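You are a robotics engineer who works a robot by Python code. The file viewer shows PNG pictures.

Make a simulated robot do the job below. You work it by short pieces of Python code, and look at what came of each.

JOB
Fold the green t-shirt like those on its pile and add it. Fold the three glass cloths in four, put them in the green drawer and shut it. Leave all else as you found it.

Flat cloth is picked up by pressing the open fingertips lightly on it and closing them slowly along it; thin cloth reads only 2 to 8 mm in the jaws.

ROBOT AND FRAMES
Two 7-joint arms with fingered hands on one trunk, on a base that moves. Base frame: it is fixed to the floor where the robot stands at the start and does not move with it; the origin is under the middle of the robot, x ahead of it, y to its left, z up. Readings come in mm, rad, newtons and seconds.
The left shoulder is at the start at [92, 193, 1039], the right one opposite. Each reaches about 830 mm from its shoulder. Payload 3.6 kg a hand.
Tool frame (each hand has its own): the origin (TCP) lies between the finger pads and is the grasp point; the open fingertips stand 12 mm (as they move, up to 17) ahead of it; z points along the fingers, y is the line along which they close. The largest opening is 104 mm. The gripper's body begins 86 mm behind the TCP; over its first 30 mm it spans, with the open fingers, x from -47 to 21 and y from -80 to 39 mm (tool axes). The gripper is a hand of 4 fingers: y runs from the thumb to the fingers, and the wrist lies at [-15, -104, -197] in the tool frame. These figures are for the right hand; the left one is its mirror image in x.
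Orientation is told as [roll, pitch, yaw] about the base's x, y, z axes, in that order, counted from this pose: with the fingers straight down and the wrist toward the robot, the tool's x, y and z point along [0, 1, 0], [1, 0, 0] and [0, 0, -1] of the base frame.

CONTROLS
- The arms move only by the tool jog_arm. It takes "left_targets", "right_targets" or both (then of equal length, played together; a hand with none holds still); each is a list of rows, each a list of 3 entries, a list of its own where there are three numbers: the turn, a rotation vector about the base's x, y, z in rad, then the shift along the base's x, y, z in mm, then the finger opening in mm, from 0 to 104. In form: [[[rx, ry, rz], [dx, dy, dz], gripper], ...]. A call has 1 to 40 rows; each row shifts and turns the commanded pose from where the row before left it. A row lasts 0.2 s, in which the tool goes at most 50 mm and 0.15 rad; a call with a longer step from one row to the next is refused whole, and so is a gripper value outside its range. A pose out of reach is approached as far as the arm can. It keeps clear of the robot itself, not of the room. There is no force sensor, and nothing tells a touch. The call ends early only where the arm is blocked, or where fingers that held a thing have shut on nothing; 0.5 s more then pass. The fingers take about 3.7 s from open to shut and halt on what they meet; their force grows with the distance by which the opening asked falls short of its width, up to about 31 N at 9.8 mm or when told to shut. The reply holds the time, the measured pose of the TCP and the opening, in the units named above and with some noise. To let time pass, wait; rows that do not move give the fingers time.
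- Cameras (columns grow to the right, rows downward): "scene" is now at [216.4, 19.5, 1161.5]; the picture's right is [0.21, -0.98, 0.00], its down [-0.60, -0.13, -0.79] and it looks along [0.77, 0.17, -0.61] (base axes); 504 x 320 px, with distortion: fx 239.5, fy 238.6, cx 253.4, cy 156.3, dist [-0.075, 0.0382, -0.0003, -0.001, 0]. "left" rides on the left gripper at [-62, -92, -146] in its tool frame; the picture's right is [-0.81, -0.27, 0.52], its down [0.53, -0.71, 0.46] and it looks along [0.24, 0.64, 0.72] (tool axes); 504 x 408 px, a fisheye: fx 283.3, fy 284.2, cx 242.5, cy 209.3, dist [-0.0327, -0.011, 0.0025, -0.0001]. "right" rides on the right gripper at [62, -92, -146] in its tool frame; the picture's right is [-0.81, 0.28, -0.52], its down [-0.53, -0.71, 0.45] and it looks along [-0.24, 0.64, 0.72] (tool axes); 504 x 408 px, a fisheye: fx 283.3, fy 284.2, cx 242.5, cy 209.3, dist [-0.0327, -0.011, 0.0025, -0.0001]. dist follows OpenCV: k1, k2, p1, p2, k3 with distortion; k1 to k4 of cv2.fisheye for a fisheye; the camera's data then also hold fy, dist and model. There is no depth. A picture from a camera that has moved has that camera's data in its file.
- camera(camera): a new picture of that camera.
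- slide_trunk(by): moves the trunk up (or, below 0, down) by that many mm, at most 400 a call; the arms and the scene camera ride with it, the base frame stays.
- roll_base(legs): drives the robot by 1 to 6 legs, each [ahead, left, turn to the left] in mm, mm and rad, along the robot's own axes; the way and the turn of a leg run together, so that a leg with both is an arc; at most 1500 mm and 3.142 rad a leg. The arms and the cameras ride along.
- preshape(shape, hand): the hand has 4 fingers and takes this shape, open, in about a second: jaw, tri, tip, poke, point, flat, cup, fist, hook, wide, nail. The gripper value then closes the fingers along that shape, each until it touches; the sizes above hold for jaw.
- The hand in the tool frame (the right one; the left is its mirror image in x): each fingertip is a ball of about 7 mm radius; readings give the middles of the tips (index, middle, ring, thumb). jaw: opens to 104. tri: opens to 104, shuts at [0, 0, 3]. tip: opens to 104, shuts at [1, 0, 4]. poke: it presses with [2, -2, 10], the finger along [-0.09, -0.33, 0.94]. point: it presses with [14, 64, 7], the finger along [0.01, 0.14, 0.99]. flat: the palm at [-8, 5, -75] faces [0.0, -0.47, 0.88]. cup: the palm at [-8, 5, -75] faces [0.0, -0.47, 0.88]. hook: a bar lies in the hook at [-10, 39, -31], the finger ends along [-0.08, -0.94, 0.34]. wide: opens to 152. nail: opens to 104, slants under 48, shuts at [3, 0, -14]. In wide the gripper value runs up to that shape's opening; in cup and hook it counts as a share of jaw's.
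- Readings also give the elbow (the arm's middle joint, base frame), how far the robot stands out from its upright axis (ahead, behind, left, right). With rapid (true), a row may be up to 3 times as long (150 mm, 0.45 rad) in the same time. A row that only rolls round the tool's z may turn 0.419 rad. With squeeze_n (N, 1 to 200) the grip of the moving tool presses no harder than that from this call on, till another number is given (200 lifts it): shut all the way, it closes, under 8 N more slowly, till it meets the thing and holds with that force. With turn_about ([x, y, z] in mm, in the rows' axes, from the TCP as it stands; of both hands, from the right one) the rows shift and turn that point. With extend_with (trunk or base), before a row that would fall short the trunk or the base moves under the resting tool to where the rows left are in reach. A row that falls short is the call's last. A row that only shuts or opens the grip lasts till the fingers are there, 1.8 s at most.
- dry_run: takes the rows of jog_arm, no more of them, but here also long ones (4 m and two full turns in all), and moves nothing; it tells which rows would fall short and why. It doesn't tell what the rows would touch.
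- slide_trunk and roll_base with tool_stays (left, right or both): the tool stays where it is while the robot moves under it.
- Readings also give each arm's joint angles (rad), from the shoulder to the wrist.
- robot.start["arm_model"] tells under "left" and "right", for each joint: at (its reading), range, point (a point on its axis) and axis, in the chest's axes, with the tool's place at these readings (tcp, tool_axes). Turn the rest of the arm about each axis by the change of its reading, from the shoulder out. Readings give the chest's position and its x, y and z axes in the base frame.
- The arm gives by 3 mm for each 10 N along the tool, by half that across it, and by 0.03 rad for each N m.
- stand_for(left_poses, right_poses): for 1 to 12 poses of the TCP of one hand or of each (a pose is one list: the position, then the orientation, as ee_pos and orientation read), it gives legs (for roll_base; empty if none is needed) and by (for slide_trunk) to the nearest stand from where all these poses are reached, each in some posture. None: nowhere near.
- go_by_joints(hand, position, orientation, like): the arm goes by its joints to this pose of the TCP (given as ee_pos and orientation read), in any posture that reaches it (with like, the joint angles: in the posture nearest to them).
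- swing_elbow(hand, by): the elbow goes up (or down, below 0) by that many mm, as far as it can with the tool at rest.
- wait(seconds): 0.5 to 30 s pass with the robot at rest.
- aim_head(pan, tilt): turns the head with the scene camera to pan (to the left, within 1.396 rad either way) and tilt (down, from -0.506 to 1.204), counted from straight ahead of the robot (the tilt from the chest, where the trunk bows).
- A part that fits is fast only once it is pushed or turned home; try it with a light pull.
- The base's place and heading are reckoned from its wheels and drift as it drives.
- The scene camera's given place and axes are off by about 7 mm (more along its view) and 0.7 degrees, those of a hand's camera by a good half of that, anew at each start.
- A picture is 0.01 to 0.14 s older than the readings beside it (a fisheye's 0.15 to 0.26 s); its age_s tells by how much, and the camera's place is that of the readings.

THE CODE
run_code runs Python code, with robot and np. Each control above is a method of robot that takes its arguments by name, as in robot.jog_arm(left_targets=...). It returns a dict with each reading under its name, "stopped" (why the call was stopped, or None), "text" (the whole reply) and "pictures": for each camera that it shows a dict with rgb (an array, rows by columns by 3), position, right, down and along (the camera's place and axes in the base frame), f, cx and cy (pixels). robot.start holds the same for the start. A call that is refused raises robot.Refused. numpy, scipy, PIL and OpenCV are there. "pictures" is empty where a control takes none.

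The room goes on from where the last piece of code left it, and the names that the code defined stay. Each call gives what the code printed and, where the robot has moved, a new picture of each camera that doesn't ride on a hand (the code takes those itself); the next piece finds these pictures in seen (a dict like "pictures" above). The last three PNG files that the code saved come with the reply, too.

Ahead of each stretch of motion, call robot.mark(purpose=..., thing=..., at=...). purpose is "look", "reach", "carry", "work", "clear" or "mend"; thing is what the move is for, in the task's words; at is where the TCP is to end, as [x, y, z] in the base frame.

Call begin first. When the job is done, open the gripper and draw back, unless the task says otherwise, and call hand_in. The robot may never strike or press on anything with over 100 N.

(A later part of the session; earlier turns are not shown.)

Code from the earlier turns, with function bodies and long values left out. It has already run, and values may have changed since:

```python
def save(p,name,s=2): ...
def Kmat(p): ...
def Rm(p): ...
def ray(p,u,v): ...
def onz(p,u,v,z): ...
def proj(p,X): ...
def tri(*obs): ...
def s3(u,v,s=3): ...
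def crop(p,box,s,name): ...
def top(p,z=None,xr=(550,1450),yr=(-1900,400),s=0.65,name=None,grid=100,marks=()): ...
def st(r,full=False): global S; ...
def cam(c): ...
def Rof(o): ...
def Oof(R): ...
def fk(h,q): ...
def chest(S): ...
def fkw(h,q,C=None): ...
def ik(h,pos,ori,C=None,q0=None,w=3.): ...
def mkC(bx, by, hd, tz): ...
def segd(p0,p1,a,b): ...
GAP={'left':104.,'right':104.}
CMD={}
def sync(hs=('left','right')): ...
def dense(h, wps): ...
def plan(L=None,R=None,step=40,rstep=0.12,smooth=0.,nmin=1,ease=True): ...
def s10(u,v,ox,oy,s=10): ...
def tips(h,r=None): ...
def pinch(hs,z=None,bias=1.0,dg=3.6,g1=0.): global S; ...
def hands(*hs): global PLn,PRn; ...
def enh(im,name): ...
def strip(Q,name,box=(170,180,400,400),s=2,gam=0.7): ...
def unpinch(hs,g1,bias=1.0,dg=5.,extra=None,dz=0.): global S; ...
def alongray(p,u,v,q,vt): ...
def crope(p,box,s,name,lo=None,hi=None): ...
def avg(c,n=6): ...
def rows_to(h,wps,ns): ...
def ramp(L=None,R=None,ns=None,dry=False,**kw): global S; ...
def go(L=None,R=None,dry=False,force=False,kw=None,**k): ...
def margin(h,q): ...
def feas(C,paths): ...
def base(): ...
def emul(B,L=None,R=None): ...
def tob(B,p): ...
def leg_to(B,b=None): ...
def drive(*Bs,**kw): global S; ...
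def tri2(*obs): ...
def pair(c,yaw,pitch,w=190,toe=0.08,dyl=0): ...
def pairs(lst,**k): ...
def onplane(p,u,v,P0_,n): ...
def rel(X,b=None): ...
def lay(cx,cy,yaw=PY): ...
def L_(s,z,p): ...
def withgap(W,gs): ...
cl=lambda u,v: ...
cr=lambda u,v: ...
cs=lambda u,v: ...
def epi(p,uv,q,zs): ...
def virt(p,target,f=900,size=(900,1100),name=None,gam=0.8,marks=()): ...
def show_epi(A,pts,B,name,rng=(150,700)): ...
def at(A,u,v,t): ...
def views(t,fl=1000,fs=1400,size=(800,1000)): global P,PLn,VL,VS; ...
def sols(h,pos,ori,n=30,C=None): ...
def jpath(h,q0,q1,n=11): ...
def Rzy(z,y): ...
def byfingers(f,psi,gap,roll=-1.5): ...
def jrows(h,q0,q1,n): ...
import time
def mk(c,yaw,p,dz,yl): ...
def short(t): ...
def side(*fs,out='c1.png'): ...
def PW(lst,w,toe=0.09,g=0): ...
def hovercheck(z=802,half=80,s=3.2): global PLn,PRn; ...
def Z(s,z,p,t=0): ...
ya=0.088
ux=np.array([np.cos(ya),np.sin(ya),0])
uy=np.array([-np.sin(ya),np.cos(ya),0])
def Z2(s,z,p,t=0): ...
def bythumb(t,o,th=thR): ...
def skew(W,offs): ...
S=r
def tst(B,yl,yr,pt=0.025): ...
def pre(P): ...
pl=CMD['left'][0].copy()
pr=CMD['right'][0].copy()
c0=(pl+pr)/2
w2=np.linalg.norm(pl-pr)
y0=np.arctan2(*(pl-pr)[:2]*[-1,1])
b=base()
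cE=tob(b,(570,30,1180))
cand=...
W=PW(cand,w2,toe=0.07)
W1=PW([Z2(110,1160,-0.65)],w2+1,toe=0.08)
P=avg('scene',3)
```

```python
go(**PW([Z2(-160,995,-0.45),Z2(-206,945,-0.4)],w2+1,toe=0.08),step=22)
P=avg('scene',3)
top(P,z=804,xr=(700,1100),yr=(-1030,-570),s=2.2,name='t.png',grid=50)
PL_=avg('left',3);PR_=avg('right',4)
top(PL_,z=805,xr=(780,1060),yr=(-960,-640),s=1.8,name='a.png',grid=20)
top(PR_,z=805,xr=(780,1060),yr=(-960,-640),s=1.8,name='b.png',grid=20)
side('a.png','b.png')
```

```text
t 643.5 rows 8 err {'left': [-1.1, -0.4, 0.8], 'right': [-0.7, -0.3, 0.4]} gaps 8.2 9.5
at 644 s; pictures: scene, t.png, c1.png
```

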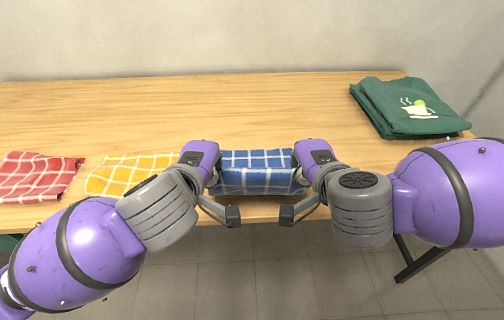

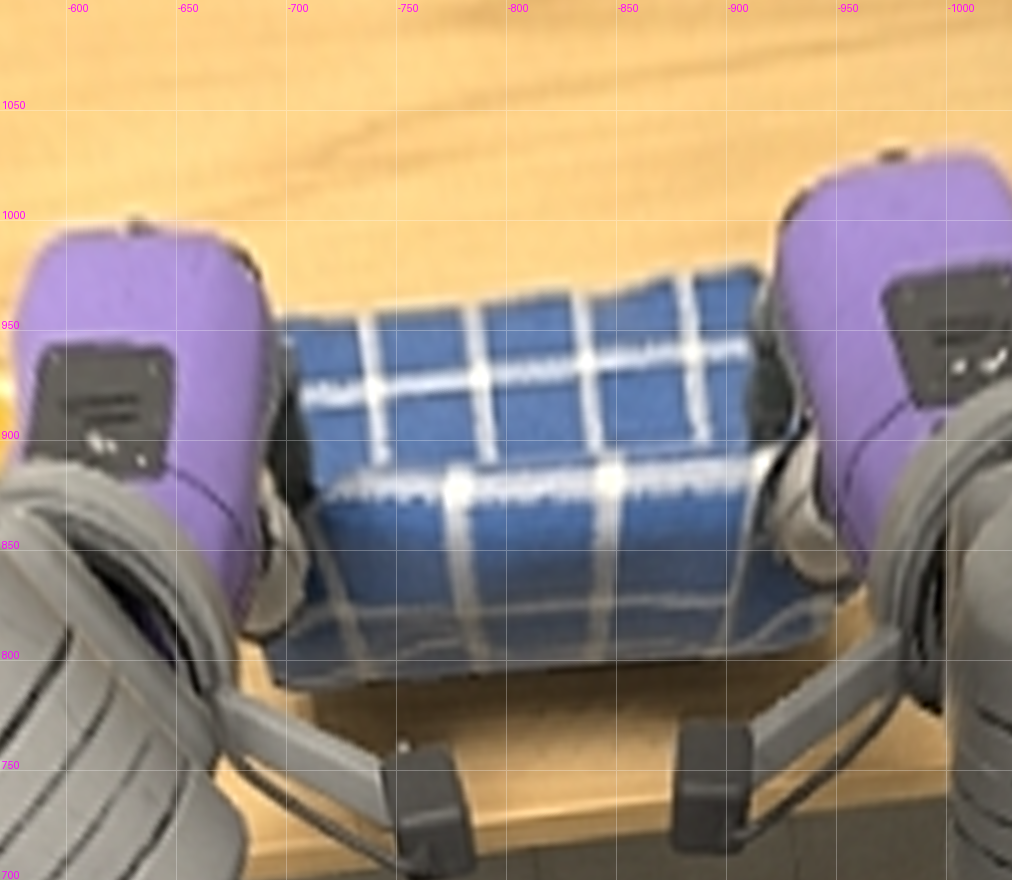

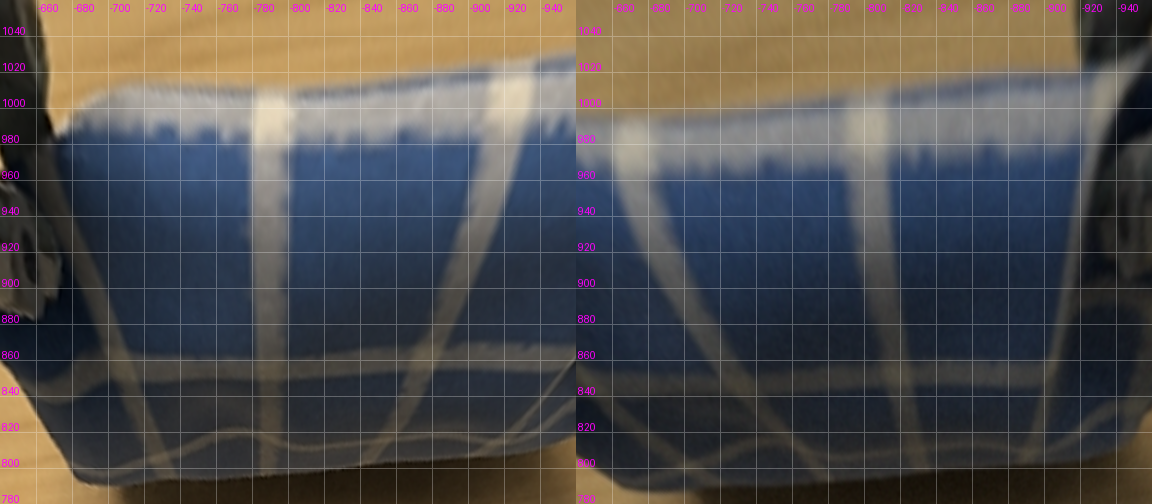

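```python
go(**PW([Z2(-148,922,-0.35,-3),Z2(-82,878,-0.3,-6),Z2(-40,845,-0.3,-7)],w2+1,toe=0.08),step=18)
P=avg('scene',3)
top(P,z=808,xr=(700,1100),yr=(-1030,-570),s=2.2,name='t.png',grid=50)
hands()
```

```text
t 646.5 rows 12 err {'left': [-0.9, -0.7, 0.3], 'right': [-0.3, 0.0, 0.1]} gaps 8.2 9.5
at 647 s; pictures: scene, t.png, left.png, right.png
```

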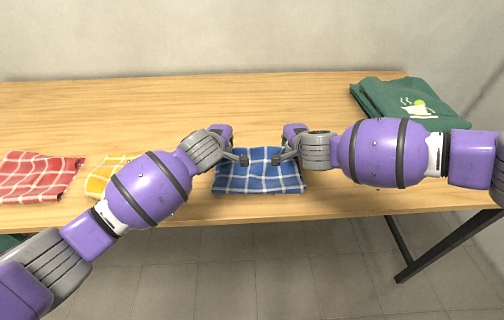

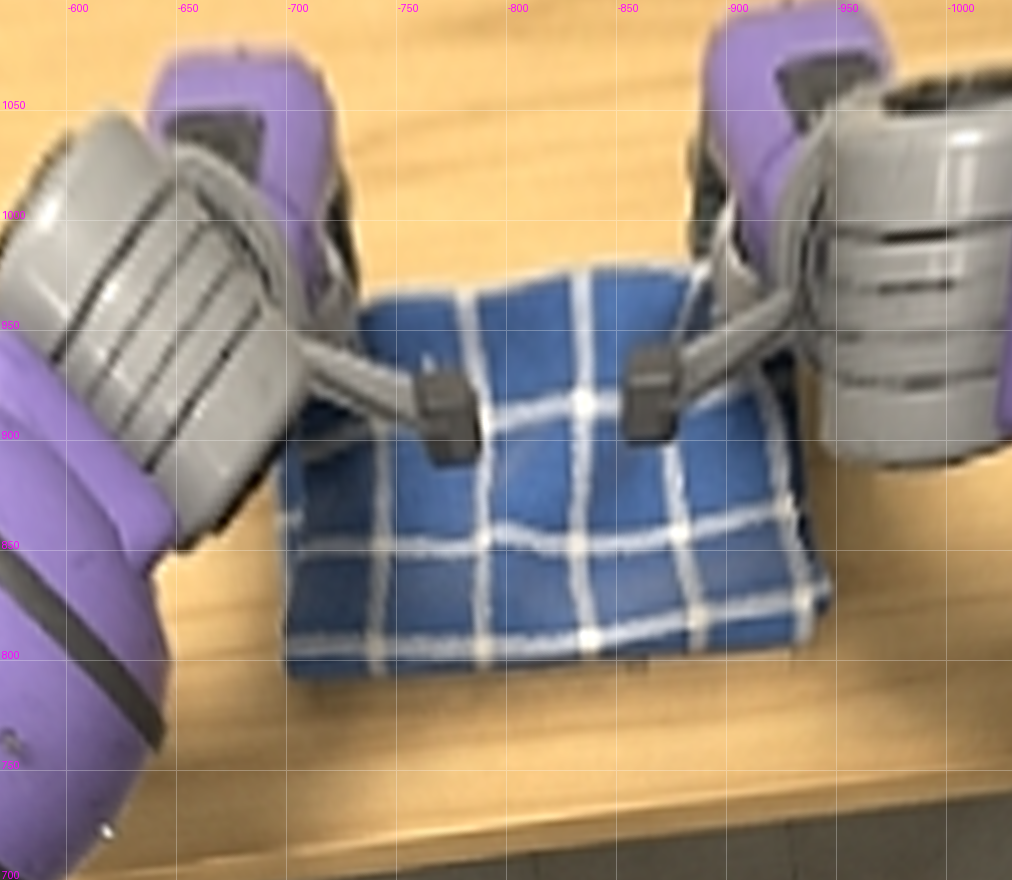

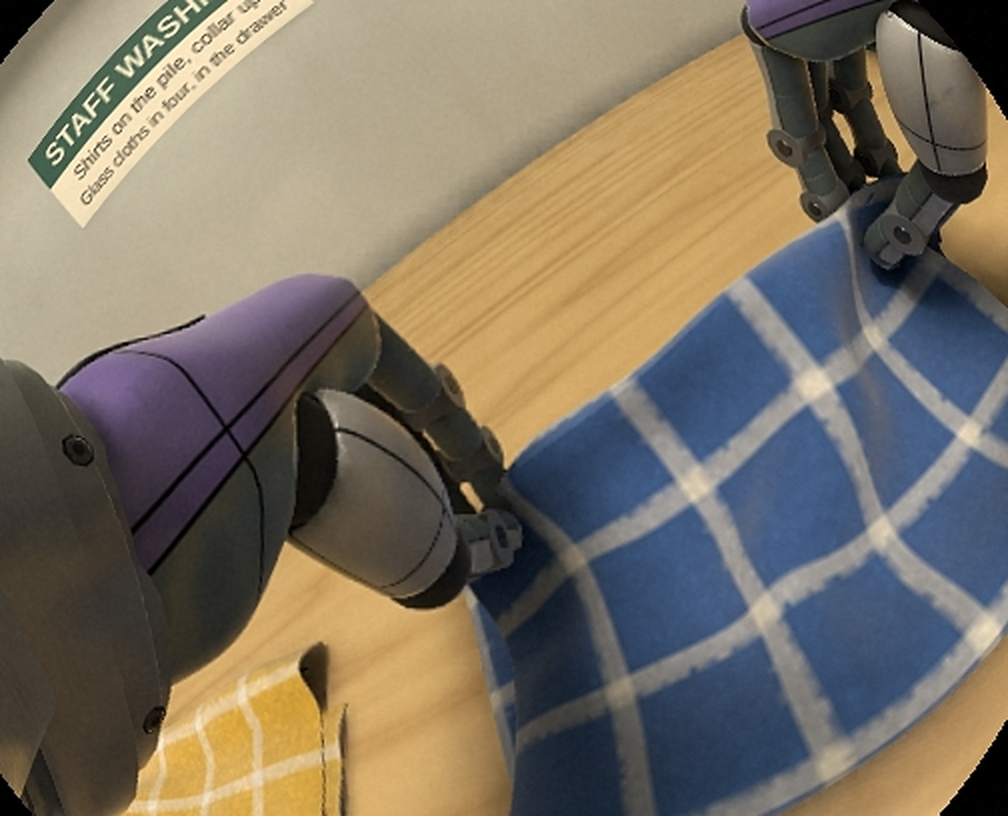

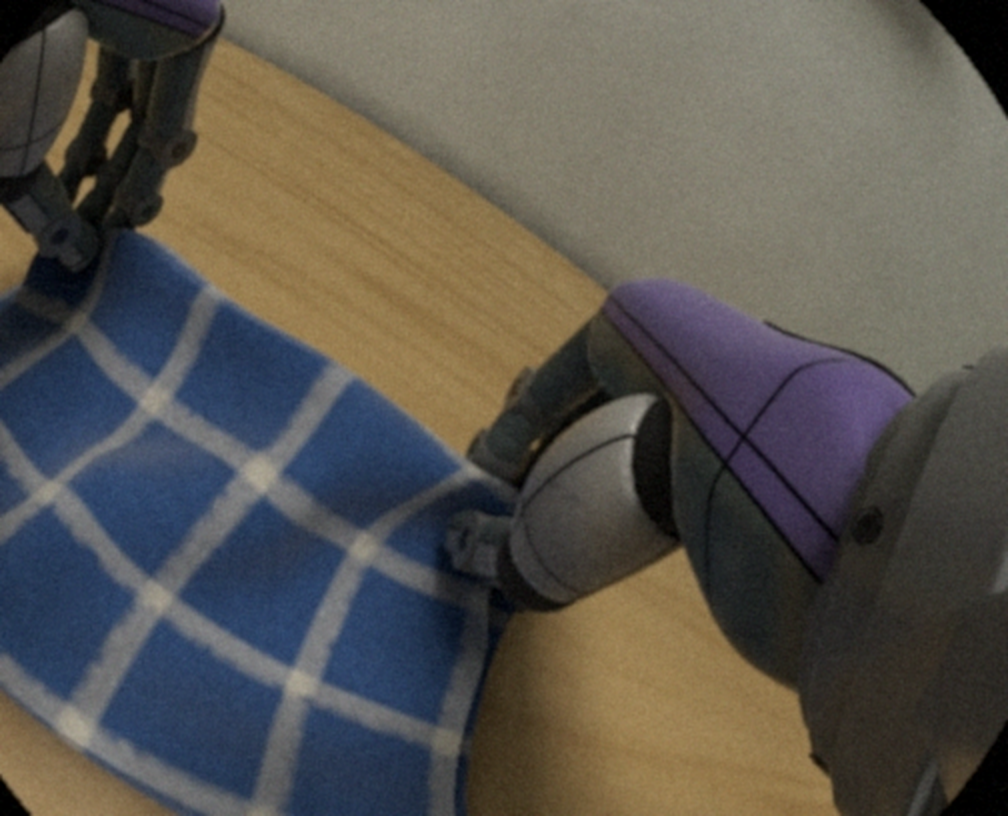

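```python
robot.mark(purpose='clear',thing='blue glass cloth',at=[900,-810,970])
W=PW([Z2(-40,843,-0.3,t=-5)],w2+1,toe=0.08);a=W['L'][0];b_=W['R'][0]
ramp(L=[a,(a[0]+14*ux+[0,0,5],[0,-0.25,ya-0.09],40),(a[0]+10*ux+60*uy+[0,0,125],[0,-0.15,ya-0.1],50)],R=[b_,(b_[0]+14*ux+[0,0,5],[0,-0.25,ya+0.09],40),(b_[0]+10*ux-60*uy+[0,0,125],[0,-0.15,ya+0.15],50)],ns=[1,6,5])
P=avg('scene',4)
top(P,z=810,xr=(700,1100),yr=(-1030,-570),s=2.2,name='t.png',grid=50)
hands()
st(S)
```

```text
t 649.5 None [('left', 48.0, [911.9, -662.6, 968.1]), ('right', 48.8, [938.7, -953.2, 968.2])]
t 649.5 stopped None
left [911.9, -662.6, 968.1] [-0.002, -0.15, -0.009] gap 48.0 q [1.405, 0.524, -0.801, 1.576, 0.545, -1.297, 0.628] elb [548.0, -497.0, 1056.0]
right [938.7, -953.2, 968.2] [0.002, -0.154, 0.234] gap 48.8 q [2.175, 0.684, -1.984, 1.541, 0.991, -0.714, 1.072] elb [614.0, -1193.0, 1230.0]
base [266.8, -846.6, 0.07] out [720.0, 260.0, 410.0, 440.0] chest [313.3, -845.3, 1208.5] [0.9011, 0.0652, -0.4286] trunk [-432.0, 104.0]
at 650 s; pictures: scene, t.png, left.png, right.png
```

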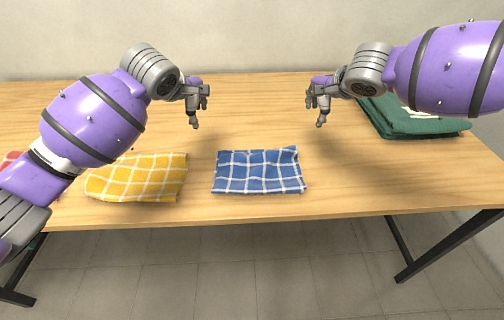

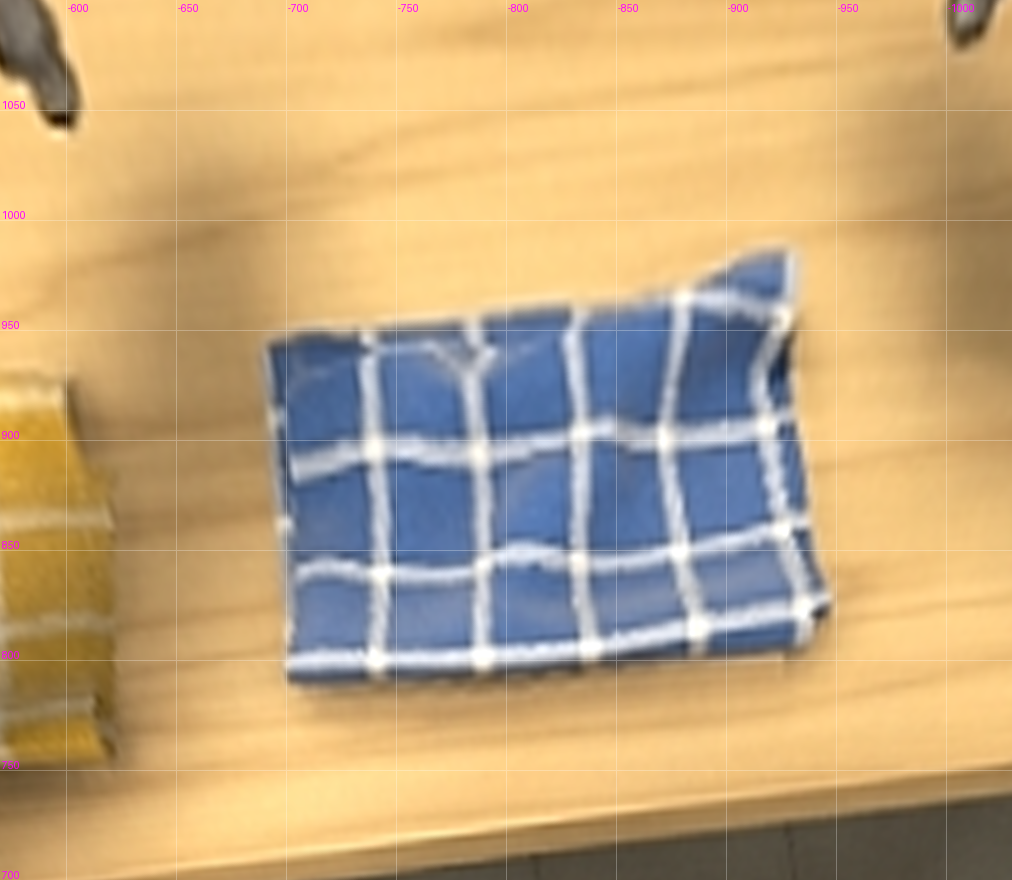

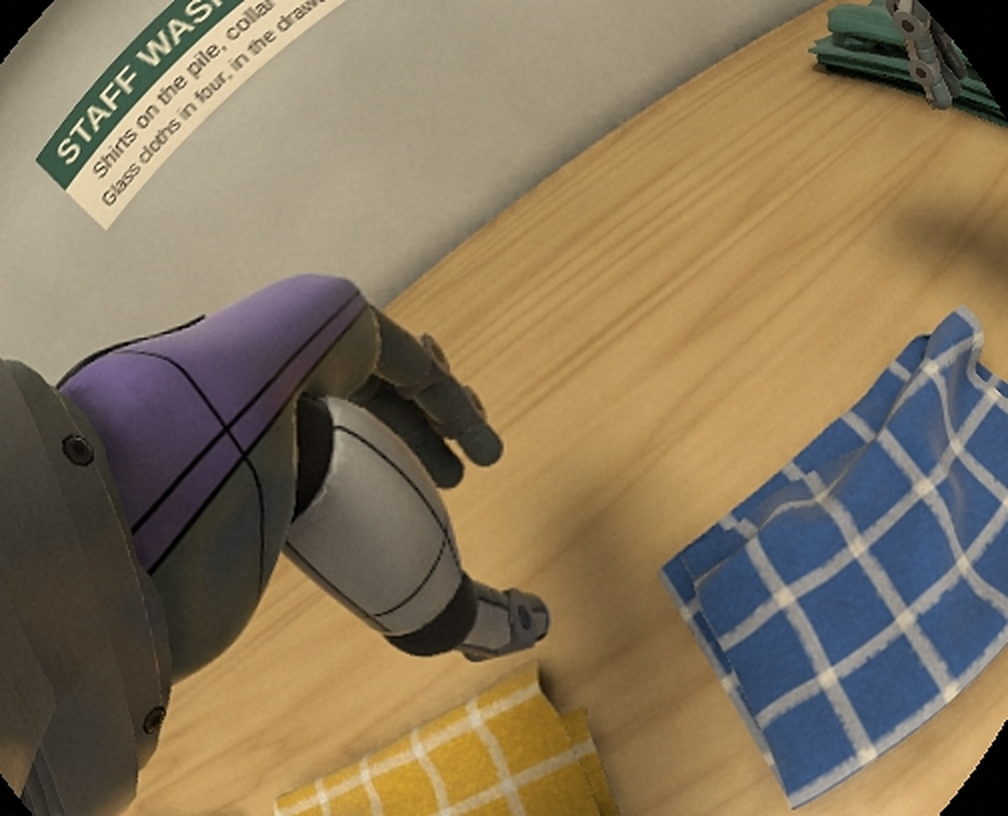

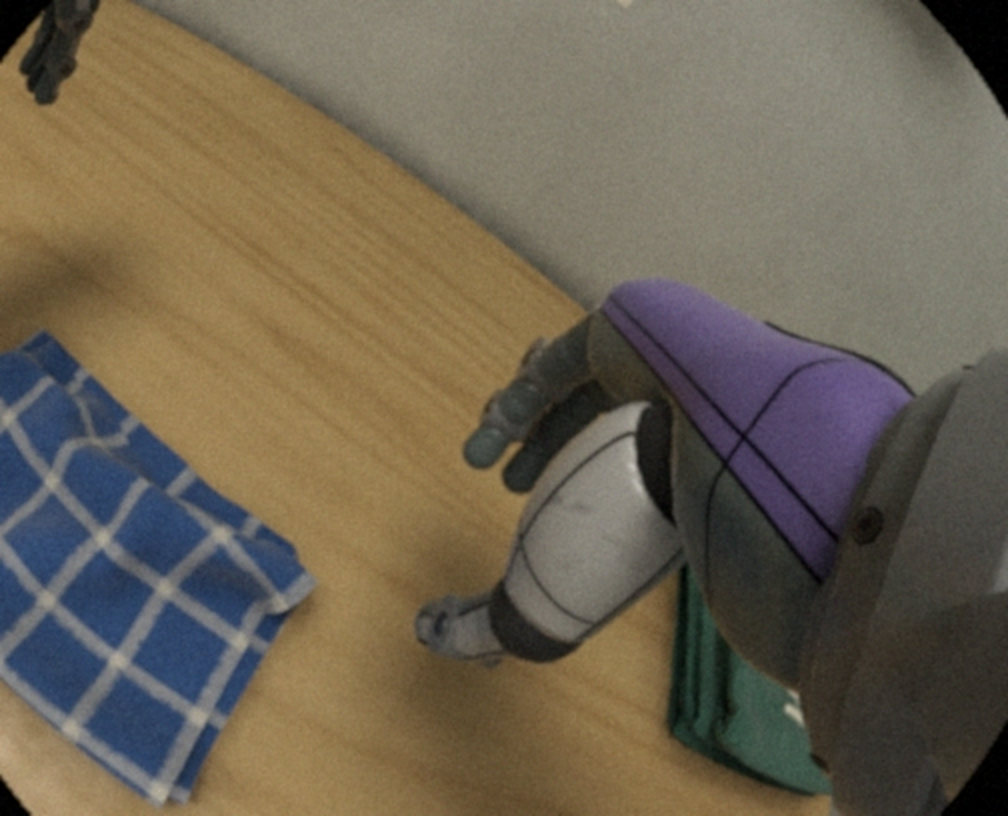

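```python
robot.mark(purpose='reach',thing='green drawer handle',at=[595,-10,712])
P0=P
drive([50,-170,0.088])
P=avg('scene',6);save(P,'s.png',3)
PL_=avg('left',4);save(PL_,'l.png',2)
```

```text
t 656.4 stopped None base [56.0, -166.6, 0.088] [696.7, 31.9, 968.6] [728.3, -258.3, 968.3] gaps 48.0 48.8
at 656 s; pictures: scene, s.png, l.png
```

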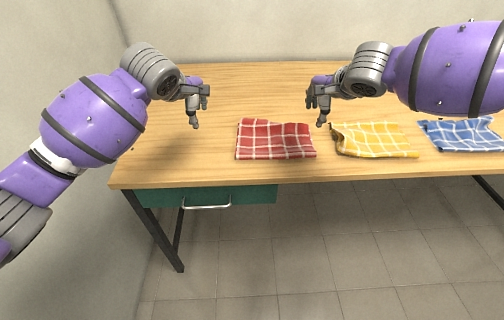

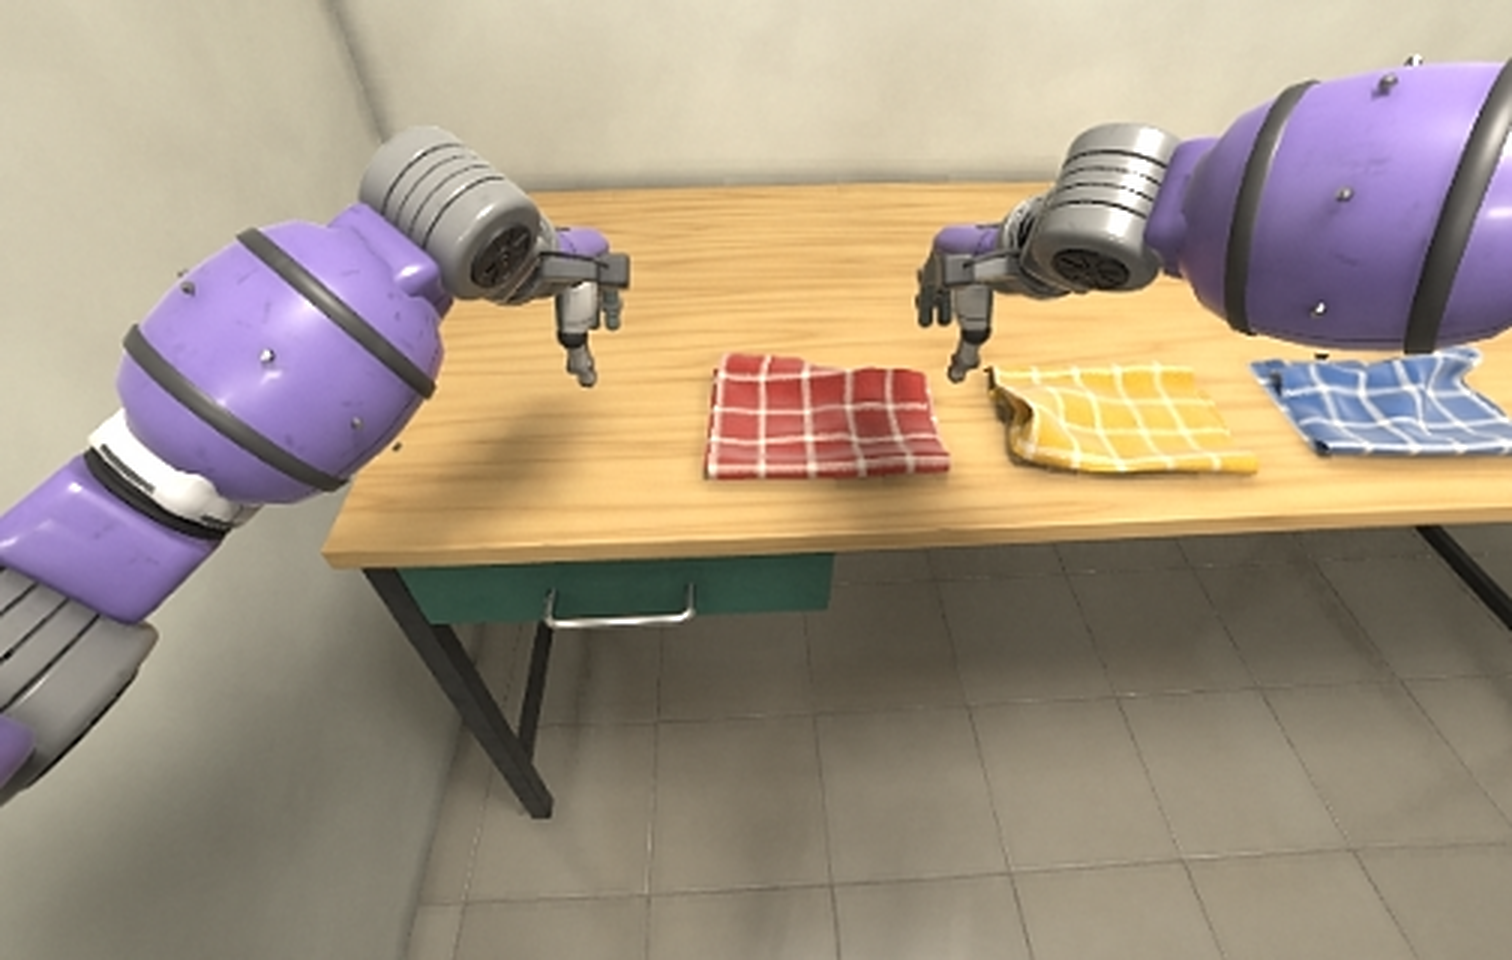

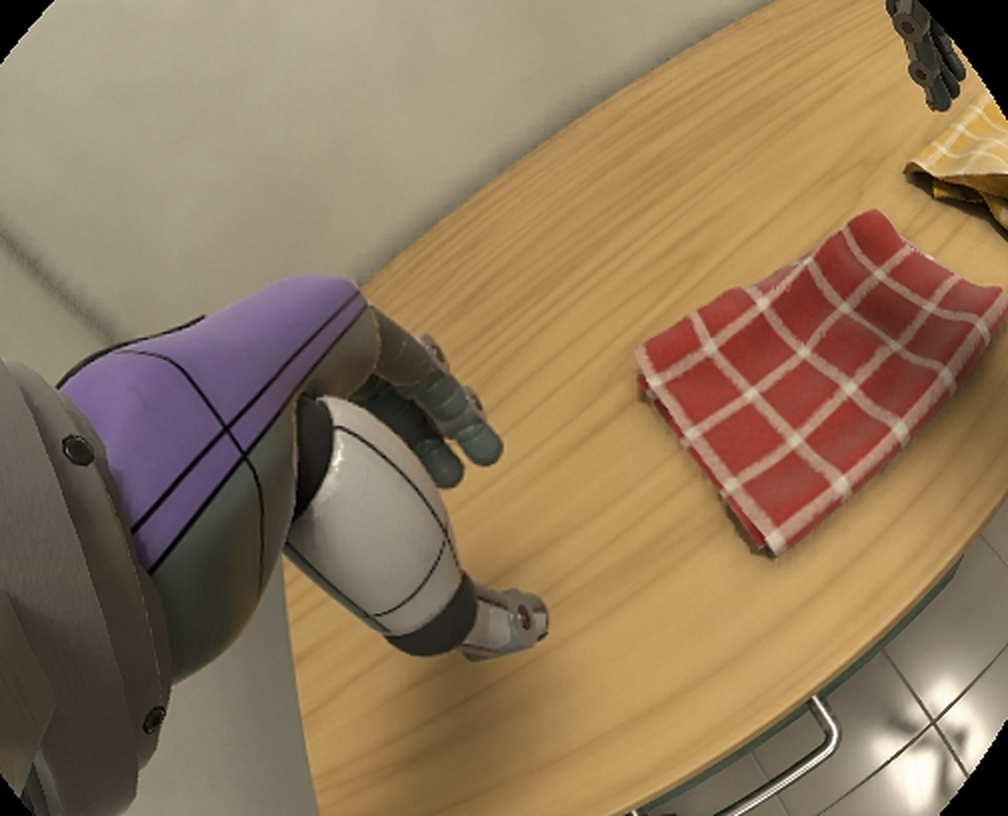

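```python
PR_=avg('right',6)
crope(P,(120,175,290,220),7,'s.png')
crope(PL_,(300,260,504,408),5,'l.png')
save(PR_,'r.png',2)
```

```text
at 656 s; pictures: s.png, l.png, r.png
```

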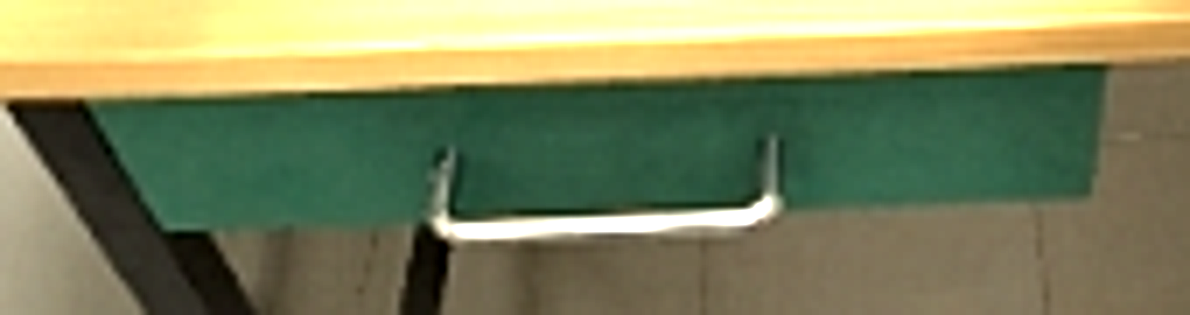

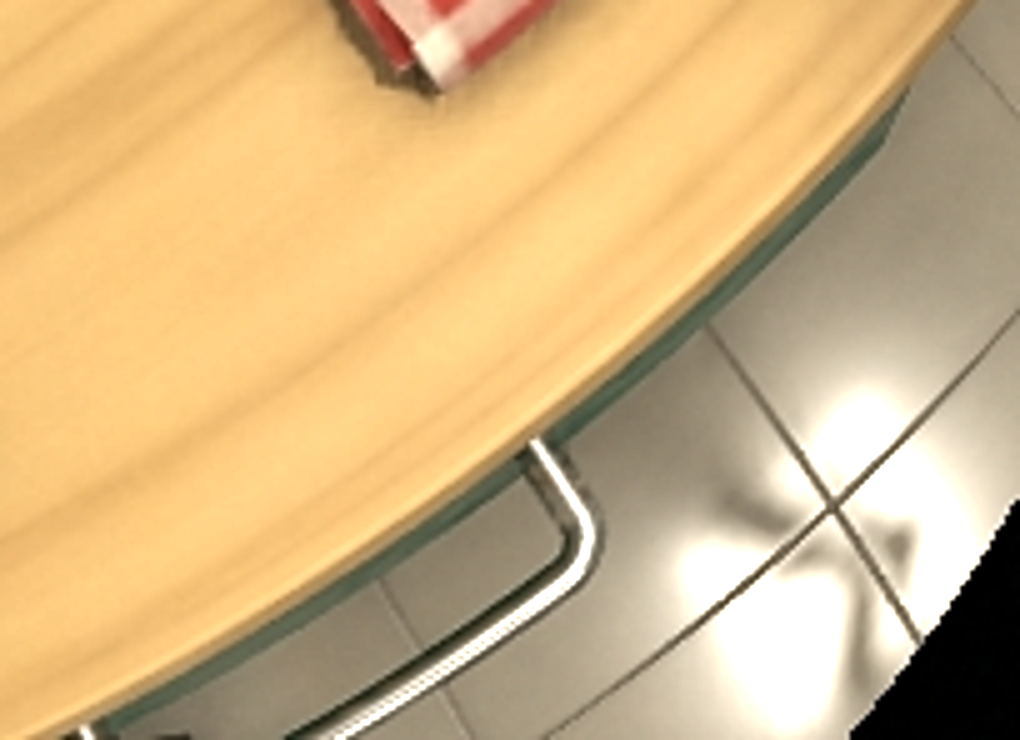

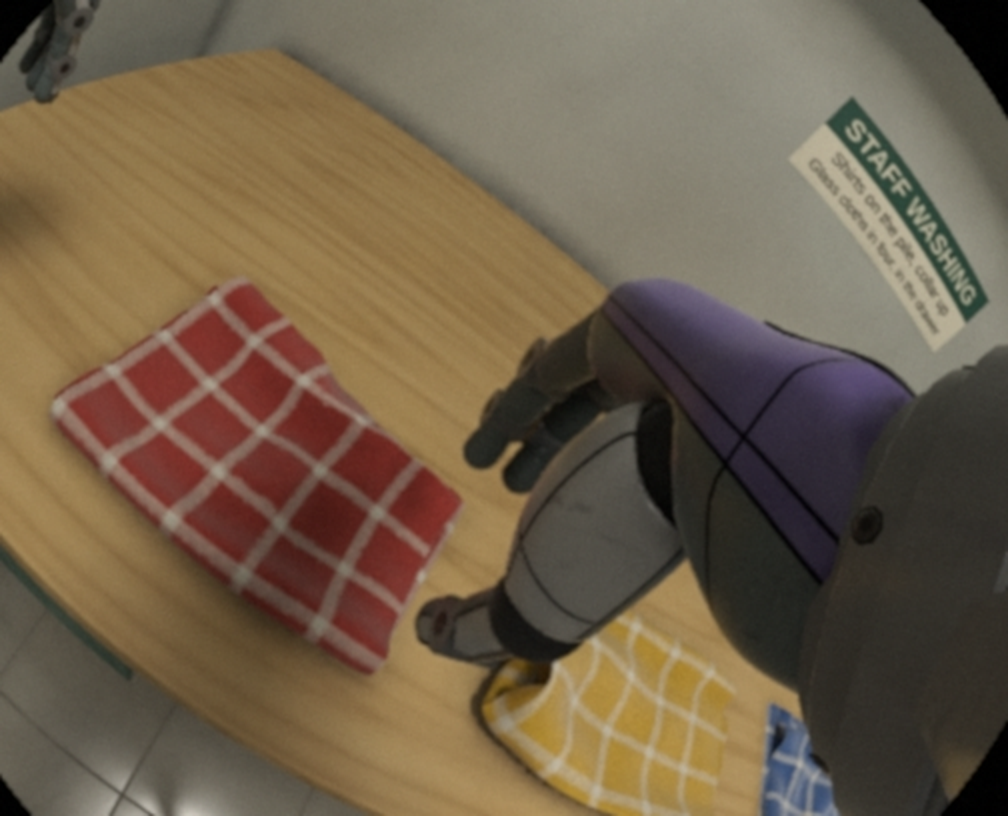

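```python
def sc(u,v): return (P,120+(u+.5)/7-.5,175+(v+.5)/7-.5)
def lc(u,v): return (PL_,300+(u+.5)/5-.5,260+(v+.5)/5-.5)
hb=tri(sc(768,208),lc(584,555));print('bend',hb)
cb=tri(sc(1090,194),lc(882,150),(PR_,65.5,339.5));print('corner',cb)
zb=hb[0][2]
for nm,a in(('barR',sc(740,217)),('barL',sc(465,232)),('bendL',sc(440,224)),('postR',sc(772,138)),('postL',sc(450,153))): print(nm,onz(*a,zb))
print('bar by left cam',onz(*lc(520,608),zb),onz(*lc(320,735),zb),onz(*lc(535,447),zb),onz(*lc(80,733),zb))
print('corner L',onz(*sc(165,231),cb[0][2]))
for uv in((323,551),(700,540),(1100,528),(1500,516)): print('edge',onz(P,uv[0]/3,uv[1]/3,801))
for uv in((400,958),(430,820),(470,700)): print('wall',onz(P,uv[0]/3,uv[1]/3,0))
top(P,810,(550,1050),(-1000,350),0.9,'t.png',grid=50)
```

```text
bend (array([605.1, -41.2, 712.6]), [3.6, 3.6])
corner (array([ 659.5, -179.7,  658.9]), [2.4, 1.7, 1.1])
barR [600.86521775 -33.53070681 712.6       ]
barL [582.95397073  79.6897124  712.6       ]
bendL [585.76147079  91.272054   712.6       ]
postR [641.91676322 -40.7354904  712.6       ]
postL [621.30506678  97.23367179 712.6       ]
bar by left cam [599.73189559 -17.63051555 712.6       ] [592.03180913  41.46939113 712.6       ] [638.60904666 -37.54358804 712.6       ] [619.49576863 102.65385792 712.6       ]
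corner L [601.74472635 238.07730946 658.9       ]
edge [584.1713869  283.95482747 801.        ]
edge [628.71430508 -58.74874554 801.        ]
edge [ 673.93672621 -429.78915405  801.        ]
edge [ 721.79325632 -828.07612455  801.        ]
wall [382.41022861 429.96854426   0.        ]
wall [587.50675433 465.01015601   0.        ]
wall [815.55683337 475.09372704   0.        ]
at 656 s; pictures: t.png
```

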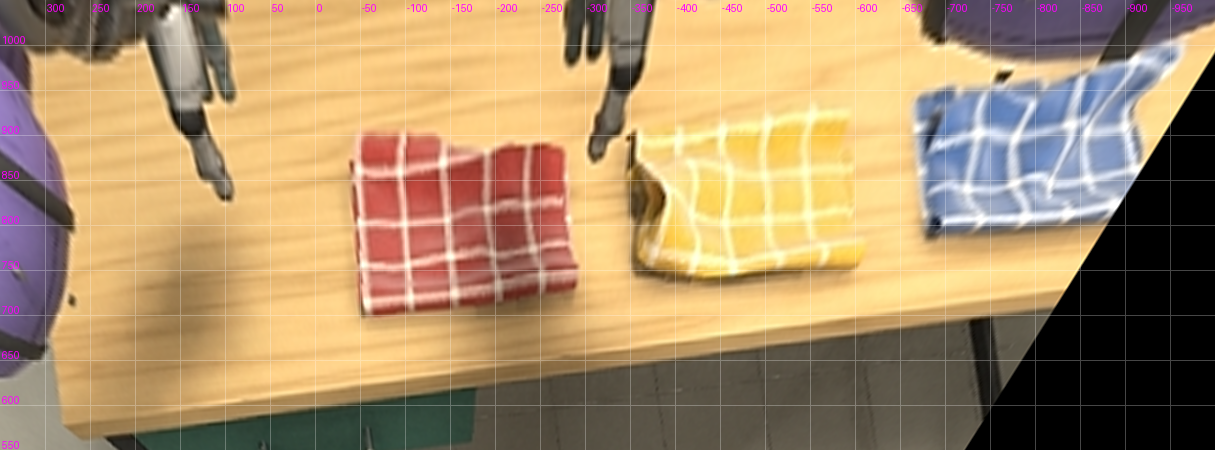

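```python
yd=0.125; ud=np.array([np.cos(yd),np.sin(yd),0]); vd=np.array([-np.sin(yd),np.cos(yd),0])
bar=np.array([593.5,30,712.])
def hp(pull,pt,back=0,lat=-8,deep=9):
    R_=Rof([0,pt,yd]); return (bar-ud*pull+vd*lat+R_[:,2]*(deep-back),[0,pt,yd])
import re
def shortm(t): return re.sub(r'; with extend_with[^)]*','',t)
for pt in(-0.7,-0.9,-1.1):
    L=[((560,25,900),[0,-0.4,yd]),hp(0,pt,70),hp(0,pt)]+[hp(d,pt) for d in(50,100,150,200,250,300)]
    print(pt,shortm(emul(base(),L=L)))
L=[((560,25,900),[0,-0.4,yd]),hp(0,-0.9,70),hp(0,-0.9)]+[hp(d,p_) for d,p_ in((50,-0.85),(100,-0.7),(150,-0.55),(200,-0.4),(250,-0.25),(300,-0.1))]
print(shortm(emul(base(),L=L)))
```

```text
-0.7 every row is in reach
-0.9 every row is in reach
-1.1 every row is in reach
every row is in reach
at 656 s; pictures: scene
```

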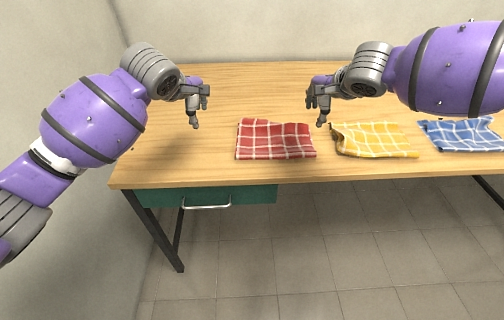

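```python
go(L=[((590,28,925),[0,-0.4,0.1],46),((548,22,840),[0,-0.72,yd],42),(*hp(0,-0.9,55),38)],step=32)
st(S)
PL2=avg('left',4);save(PL2,'l.png',2)
P=avg('scene',2);save(P,'s.png',2)
print(proj(PL2,bar),proj(PL2,hb[0]))
```

```text
t 659.1 rows 11 err {'left': [-0.2, -0.5, 0.4]} gaps 38.0 48.8
t 659.1 stopped None
left [558.5, 17.1, 741.0] [-0.003, -0.901, 0.126] gap 38.0 q [0.572, 0.506, -0.974, 1.485, -1.443, -0.925, 2.073] elb [144.0, 168.0, 920.0]
right [728.3, -258.4, 968.2] [0.0, -0.154, 0.248] gap 48.8 q [2.173, 0.682, -1.986, 1.539, 0.991, -0.714, 1.07] elb [408.0, -503.0, 1230.1]
base [56.0, -166.5, 0.088] out [720.0, 260.0, 400.0, 440.0] chest [101.1, -159.6, 1208.9] [0.9005, 0.0786, -0.4277] trunk [-431.0, 105.0]
[[263.67330771 284.13930946]] [[343.50202404 235.30431009]]
at 659 s; pictures: scene, l.png, s.png
```

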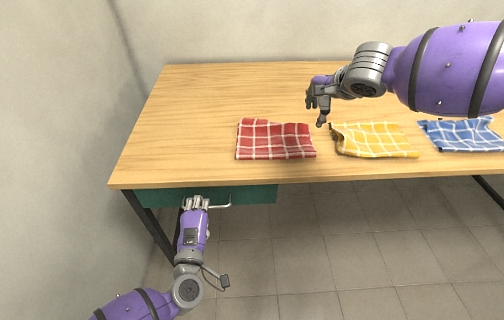

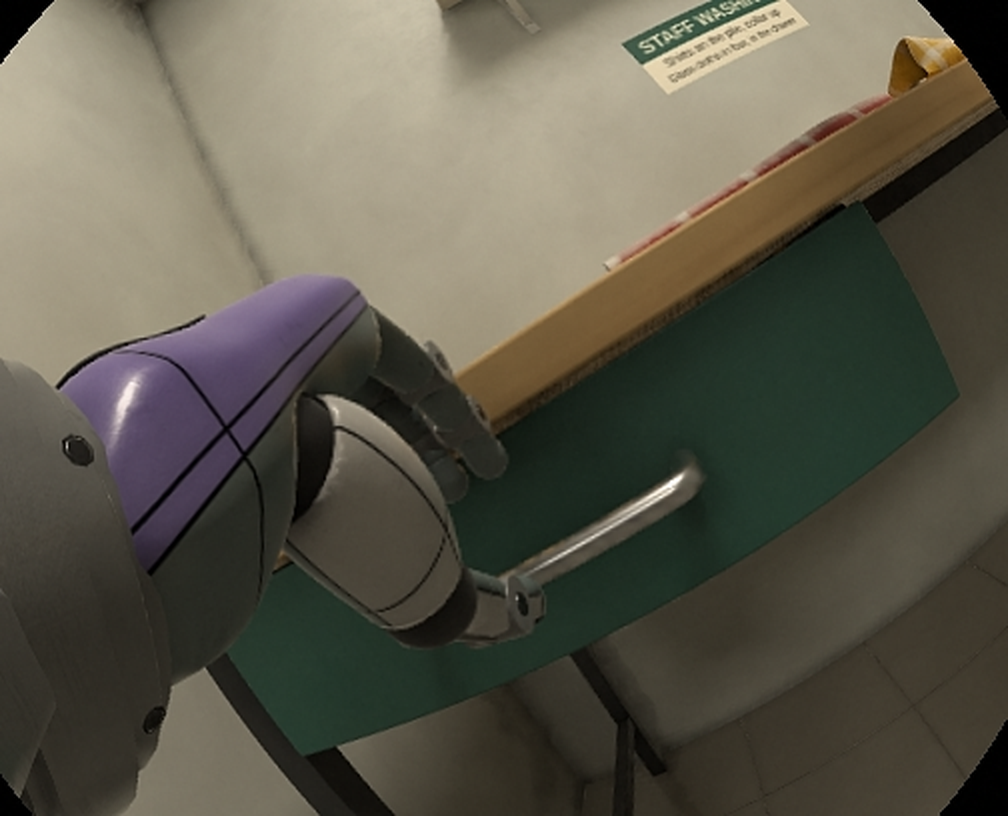

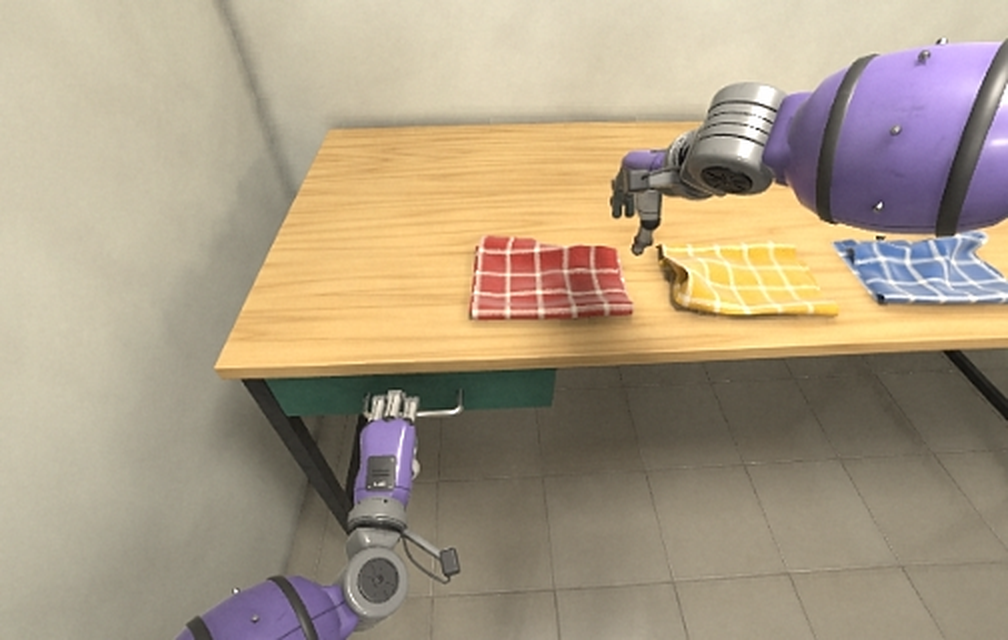

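```python
hb2=tri(lc(584,555),(PL2,690/2,484/2));print(hb2)
print('corner',tri(lc(882,150),(PL2,958/2,397/2),(PR_,65.5,339.5)))
z2=hb2[0][2]
print(onz(*lc(520,608),z2),onz(*lc(320,735),z2))
for X in (onz(*lc(520,608),z2),onz(*lc(320,735),z2)): print(proj(PL2,X)*2)
print('top R', tri((PL2,861/2,202/2),(PL_,482.5,276)))
for uv in((861,202),(958,397),(304,754),(686,458)):
    d=onz(PL2,uv[0]/2,uv[1]/2,0 if uv[1]>300 else 700)-np.array(PL2['position']); 
    t=((np.array([659.5,-179.7,0])-np.array(PL2['position']))@ud)/(d@ud); print(uv,np.array(PL2['position'])+t*d)
```

```text
(array([604.3, -38.8, 707.7]), [0.9, 0.9])
corner (array([ 659.8, -178.7,  654.4]), [0.8, 0.5, 0.6])
[599.92428347 -17.47197774 707.7       ] [592.12629762  42.3793289  707.7       ]
[[639.33773838 516.3278788 ]]
[[507.05898542 590.88156876]]
top R (array([ 648.4, -168.3,  758.4]), [7.0, 7.0])
(861, 202) [ 659.60366044 -180.52495985  760.31236304]
(958, 397) [ 659.28286118 -177.97194631  654.41389122]
(304, 754) [605.9119412  246.76930525 655.30205933]
(686, 458) [641.87267704 -39.41665433 709.70038342]
at 659 s; pictures: none, as the robot has not moved
```

```python
bar=np.array([593.7,30,708.5])
ramp(L=[(*hp(0,-0.9,15),34),(*hp(0,-0.9,0,deep=8),32)],ns=[2,2])
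S=robot.jog_arm(left_targets=[[[0,0,0],[0,0,0],0]],squeeze_n=28);GAP['left']=0
print(S['left_finger_gap'],S['left_ee_pos'],CMD['left'][0],S['stopped'])
PL2=avg('left',2);save(PL2,'l.png',2)
```

```text
t 660.4 None [('left', 31.2, [600.7, 22.3, 703.8])]
0.0 [603.1, 23.7, 705.3] [600.91511893  22.84370725 703.52712025] None
at 662 s; pictures: scene, l.png
```

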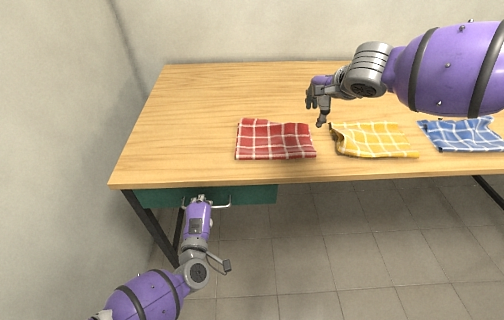

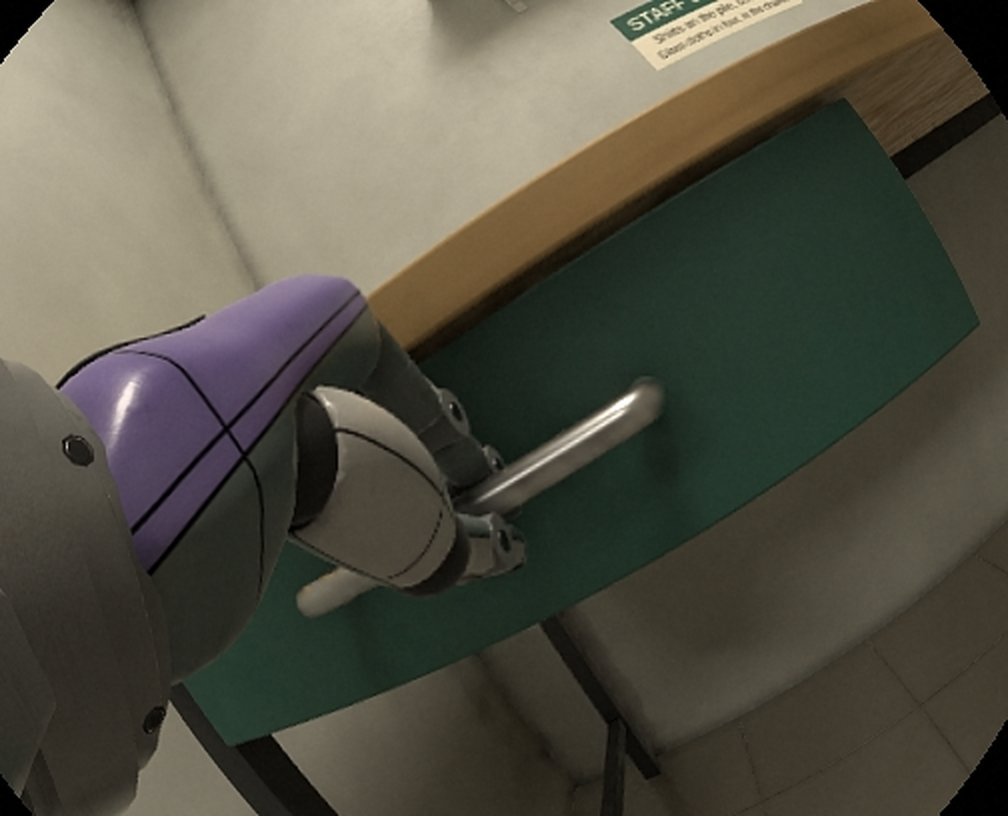

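```python
robot.mark(purpose='work',thing='green drawer',at=hp(280,-0.9)[0].round().tolist())
ramp(L=[(*hp(10,-0.9,deep=8),0),(*hp(200,-0.8,deep=8),0)],ns=[2,9])
st(S)
P=avg('scene',3);save(P,'s.png',3)
PL2=avg('left',2);save(PL2,'l.png',2)
```

```text
t 664.7 None [('left', 0.0, [403.3, -3.5, 702.3])]
t 664.7 stopped None
left [403.3, -3.5, 702.3] [-0.009, -0.798, 0.129] gap 0.0 q [0.264, 0.592, -1.052, 1.669, -1.548, -1.112, 2.075] elb [55.0, 183.0, 929.0]
right [728.4, -258.7, 968.0] [0.002, -0.154, 0.248] gap 48.8 q [2.173, 0.682, -1.986, 1.539, 0.991, -0.714, 1.07] elb [408.0, -503.0, 1230.1]
base [55.9, -166.6, 0.088] out [720.0, 260.0, 420.0, 440.0] chest [101.4, -159.9, 1209.0] [0.9005, 0.0787, -0.4277] trunk [-431.0, 105.0]
at 665 s; pictures: scene, s.png, l.png
```

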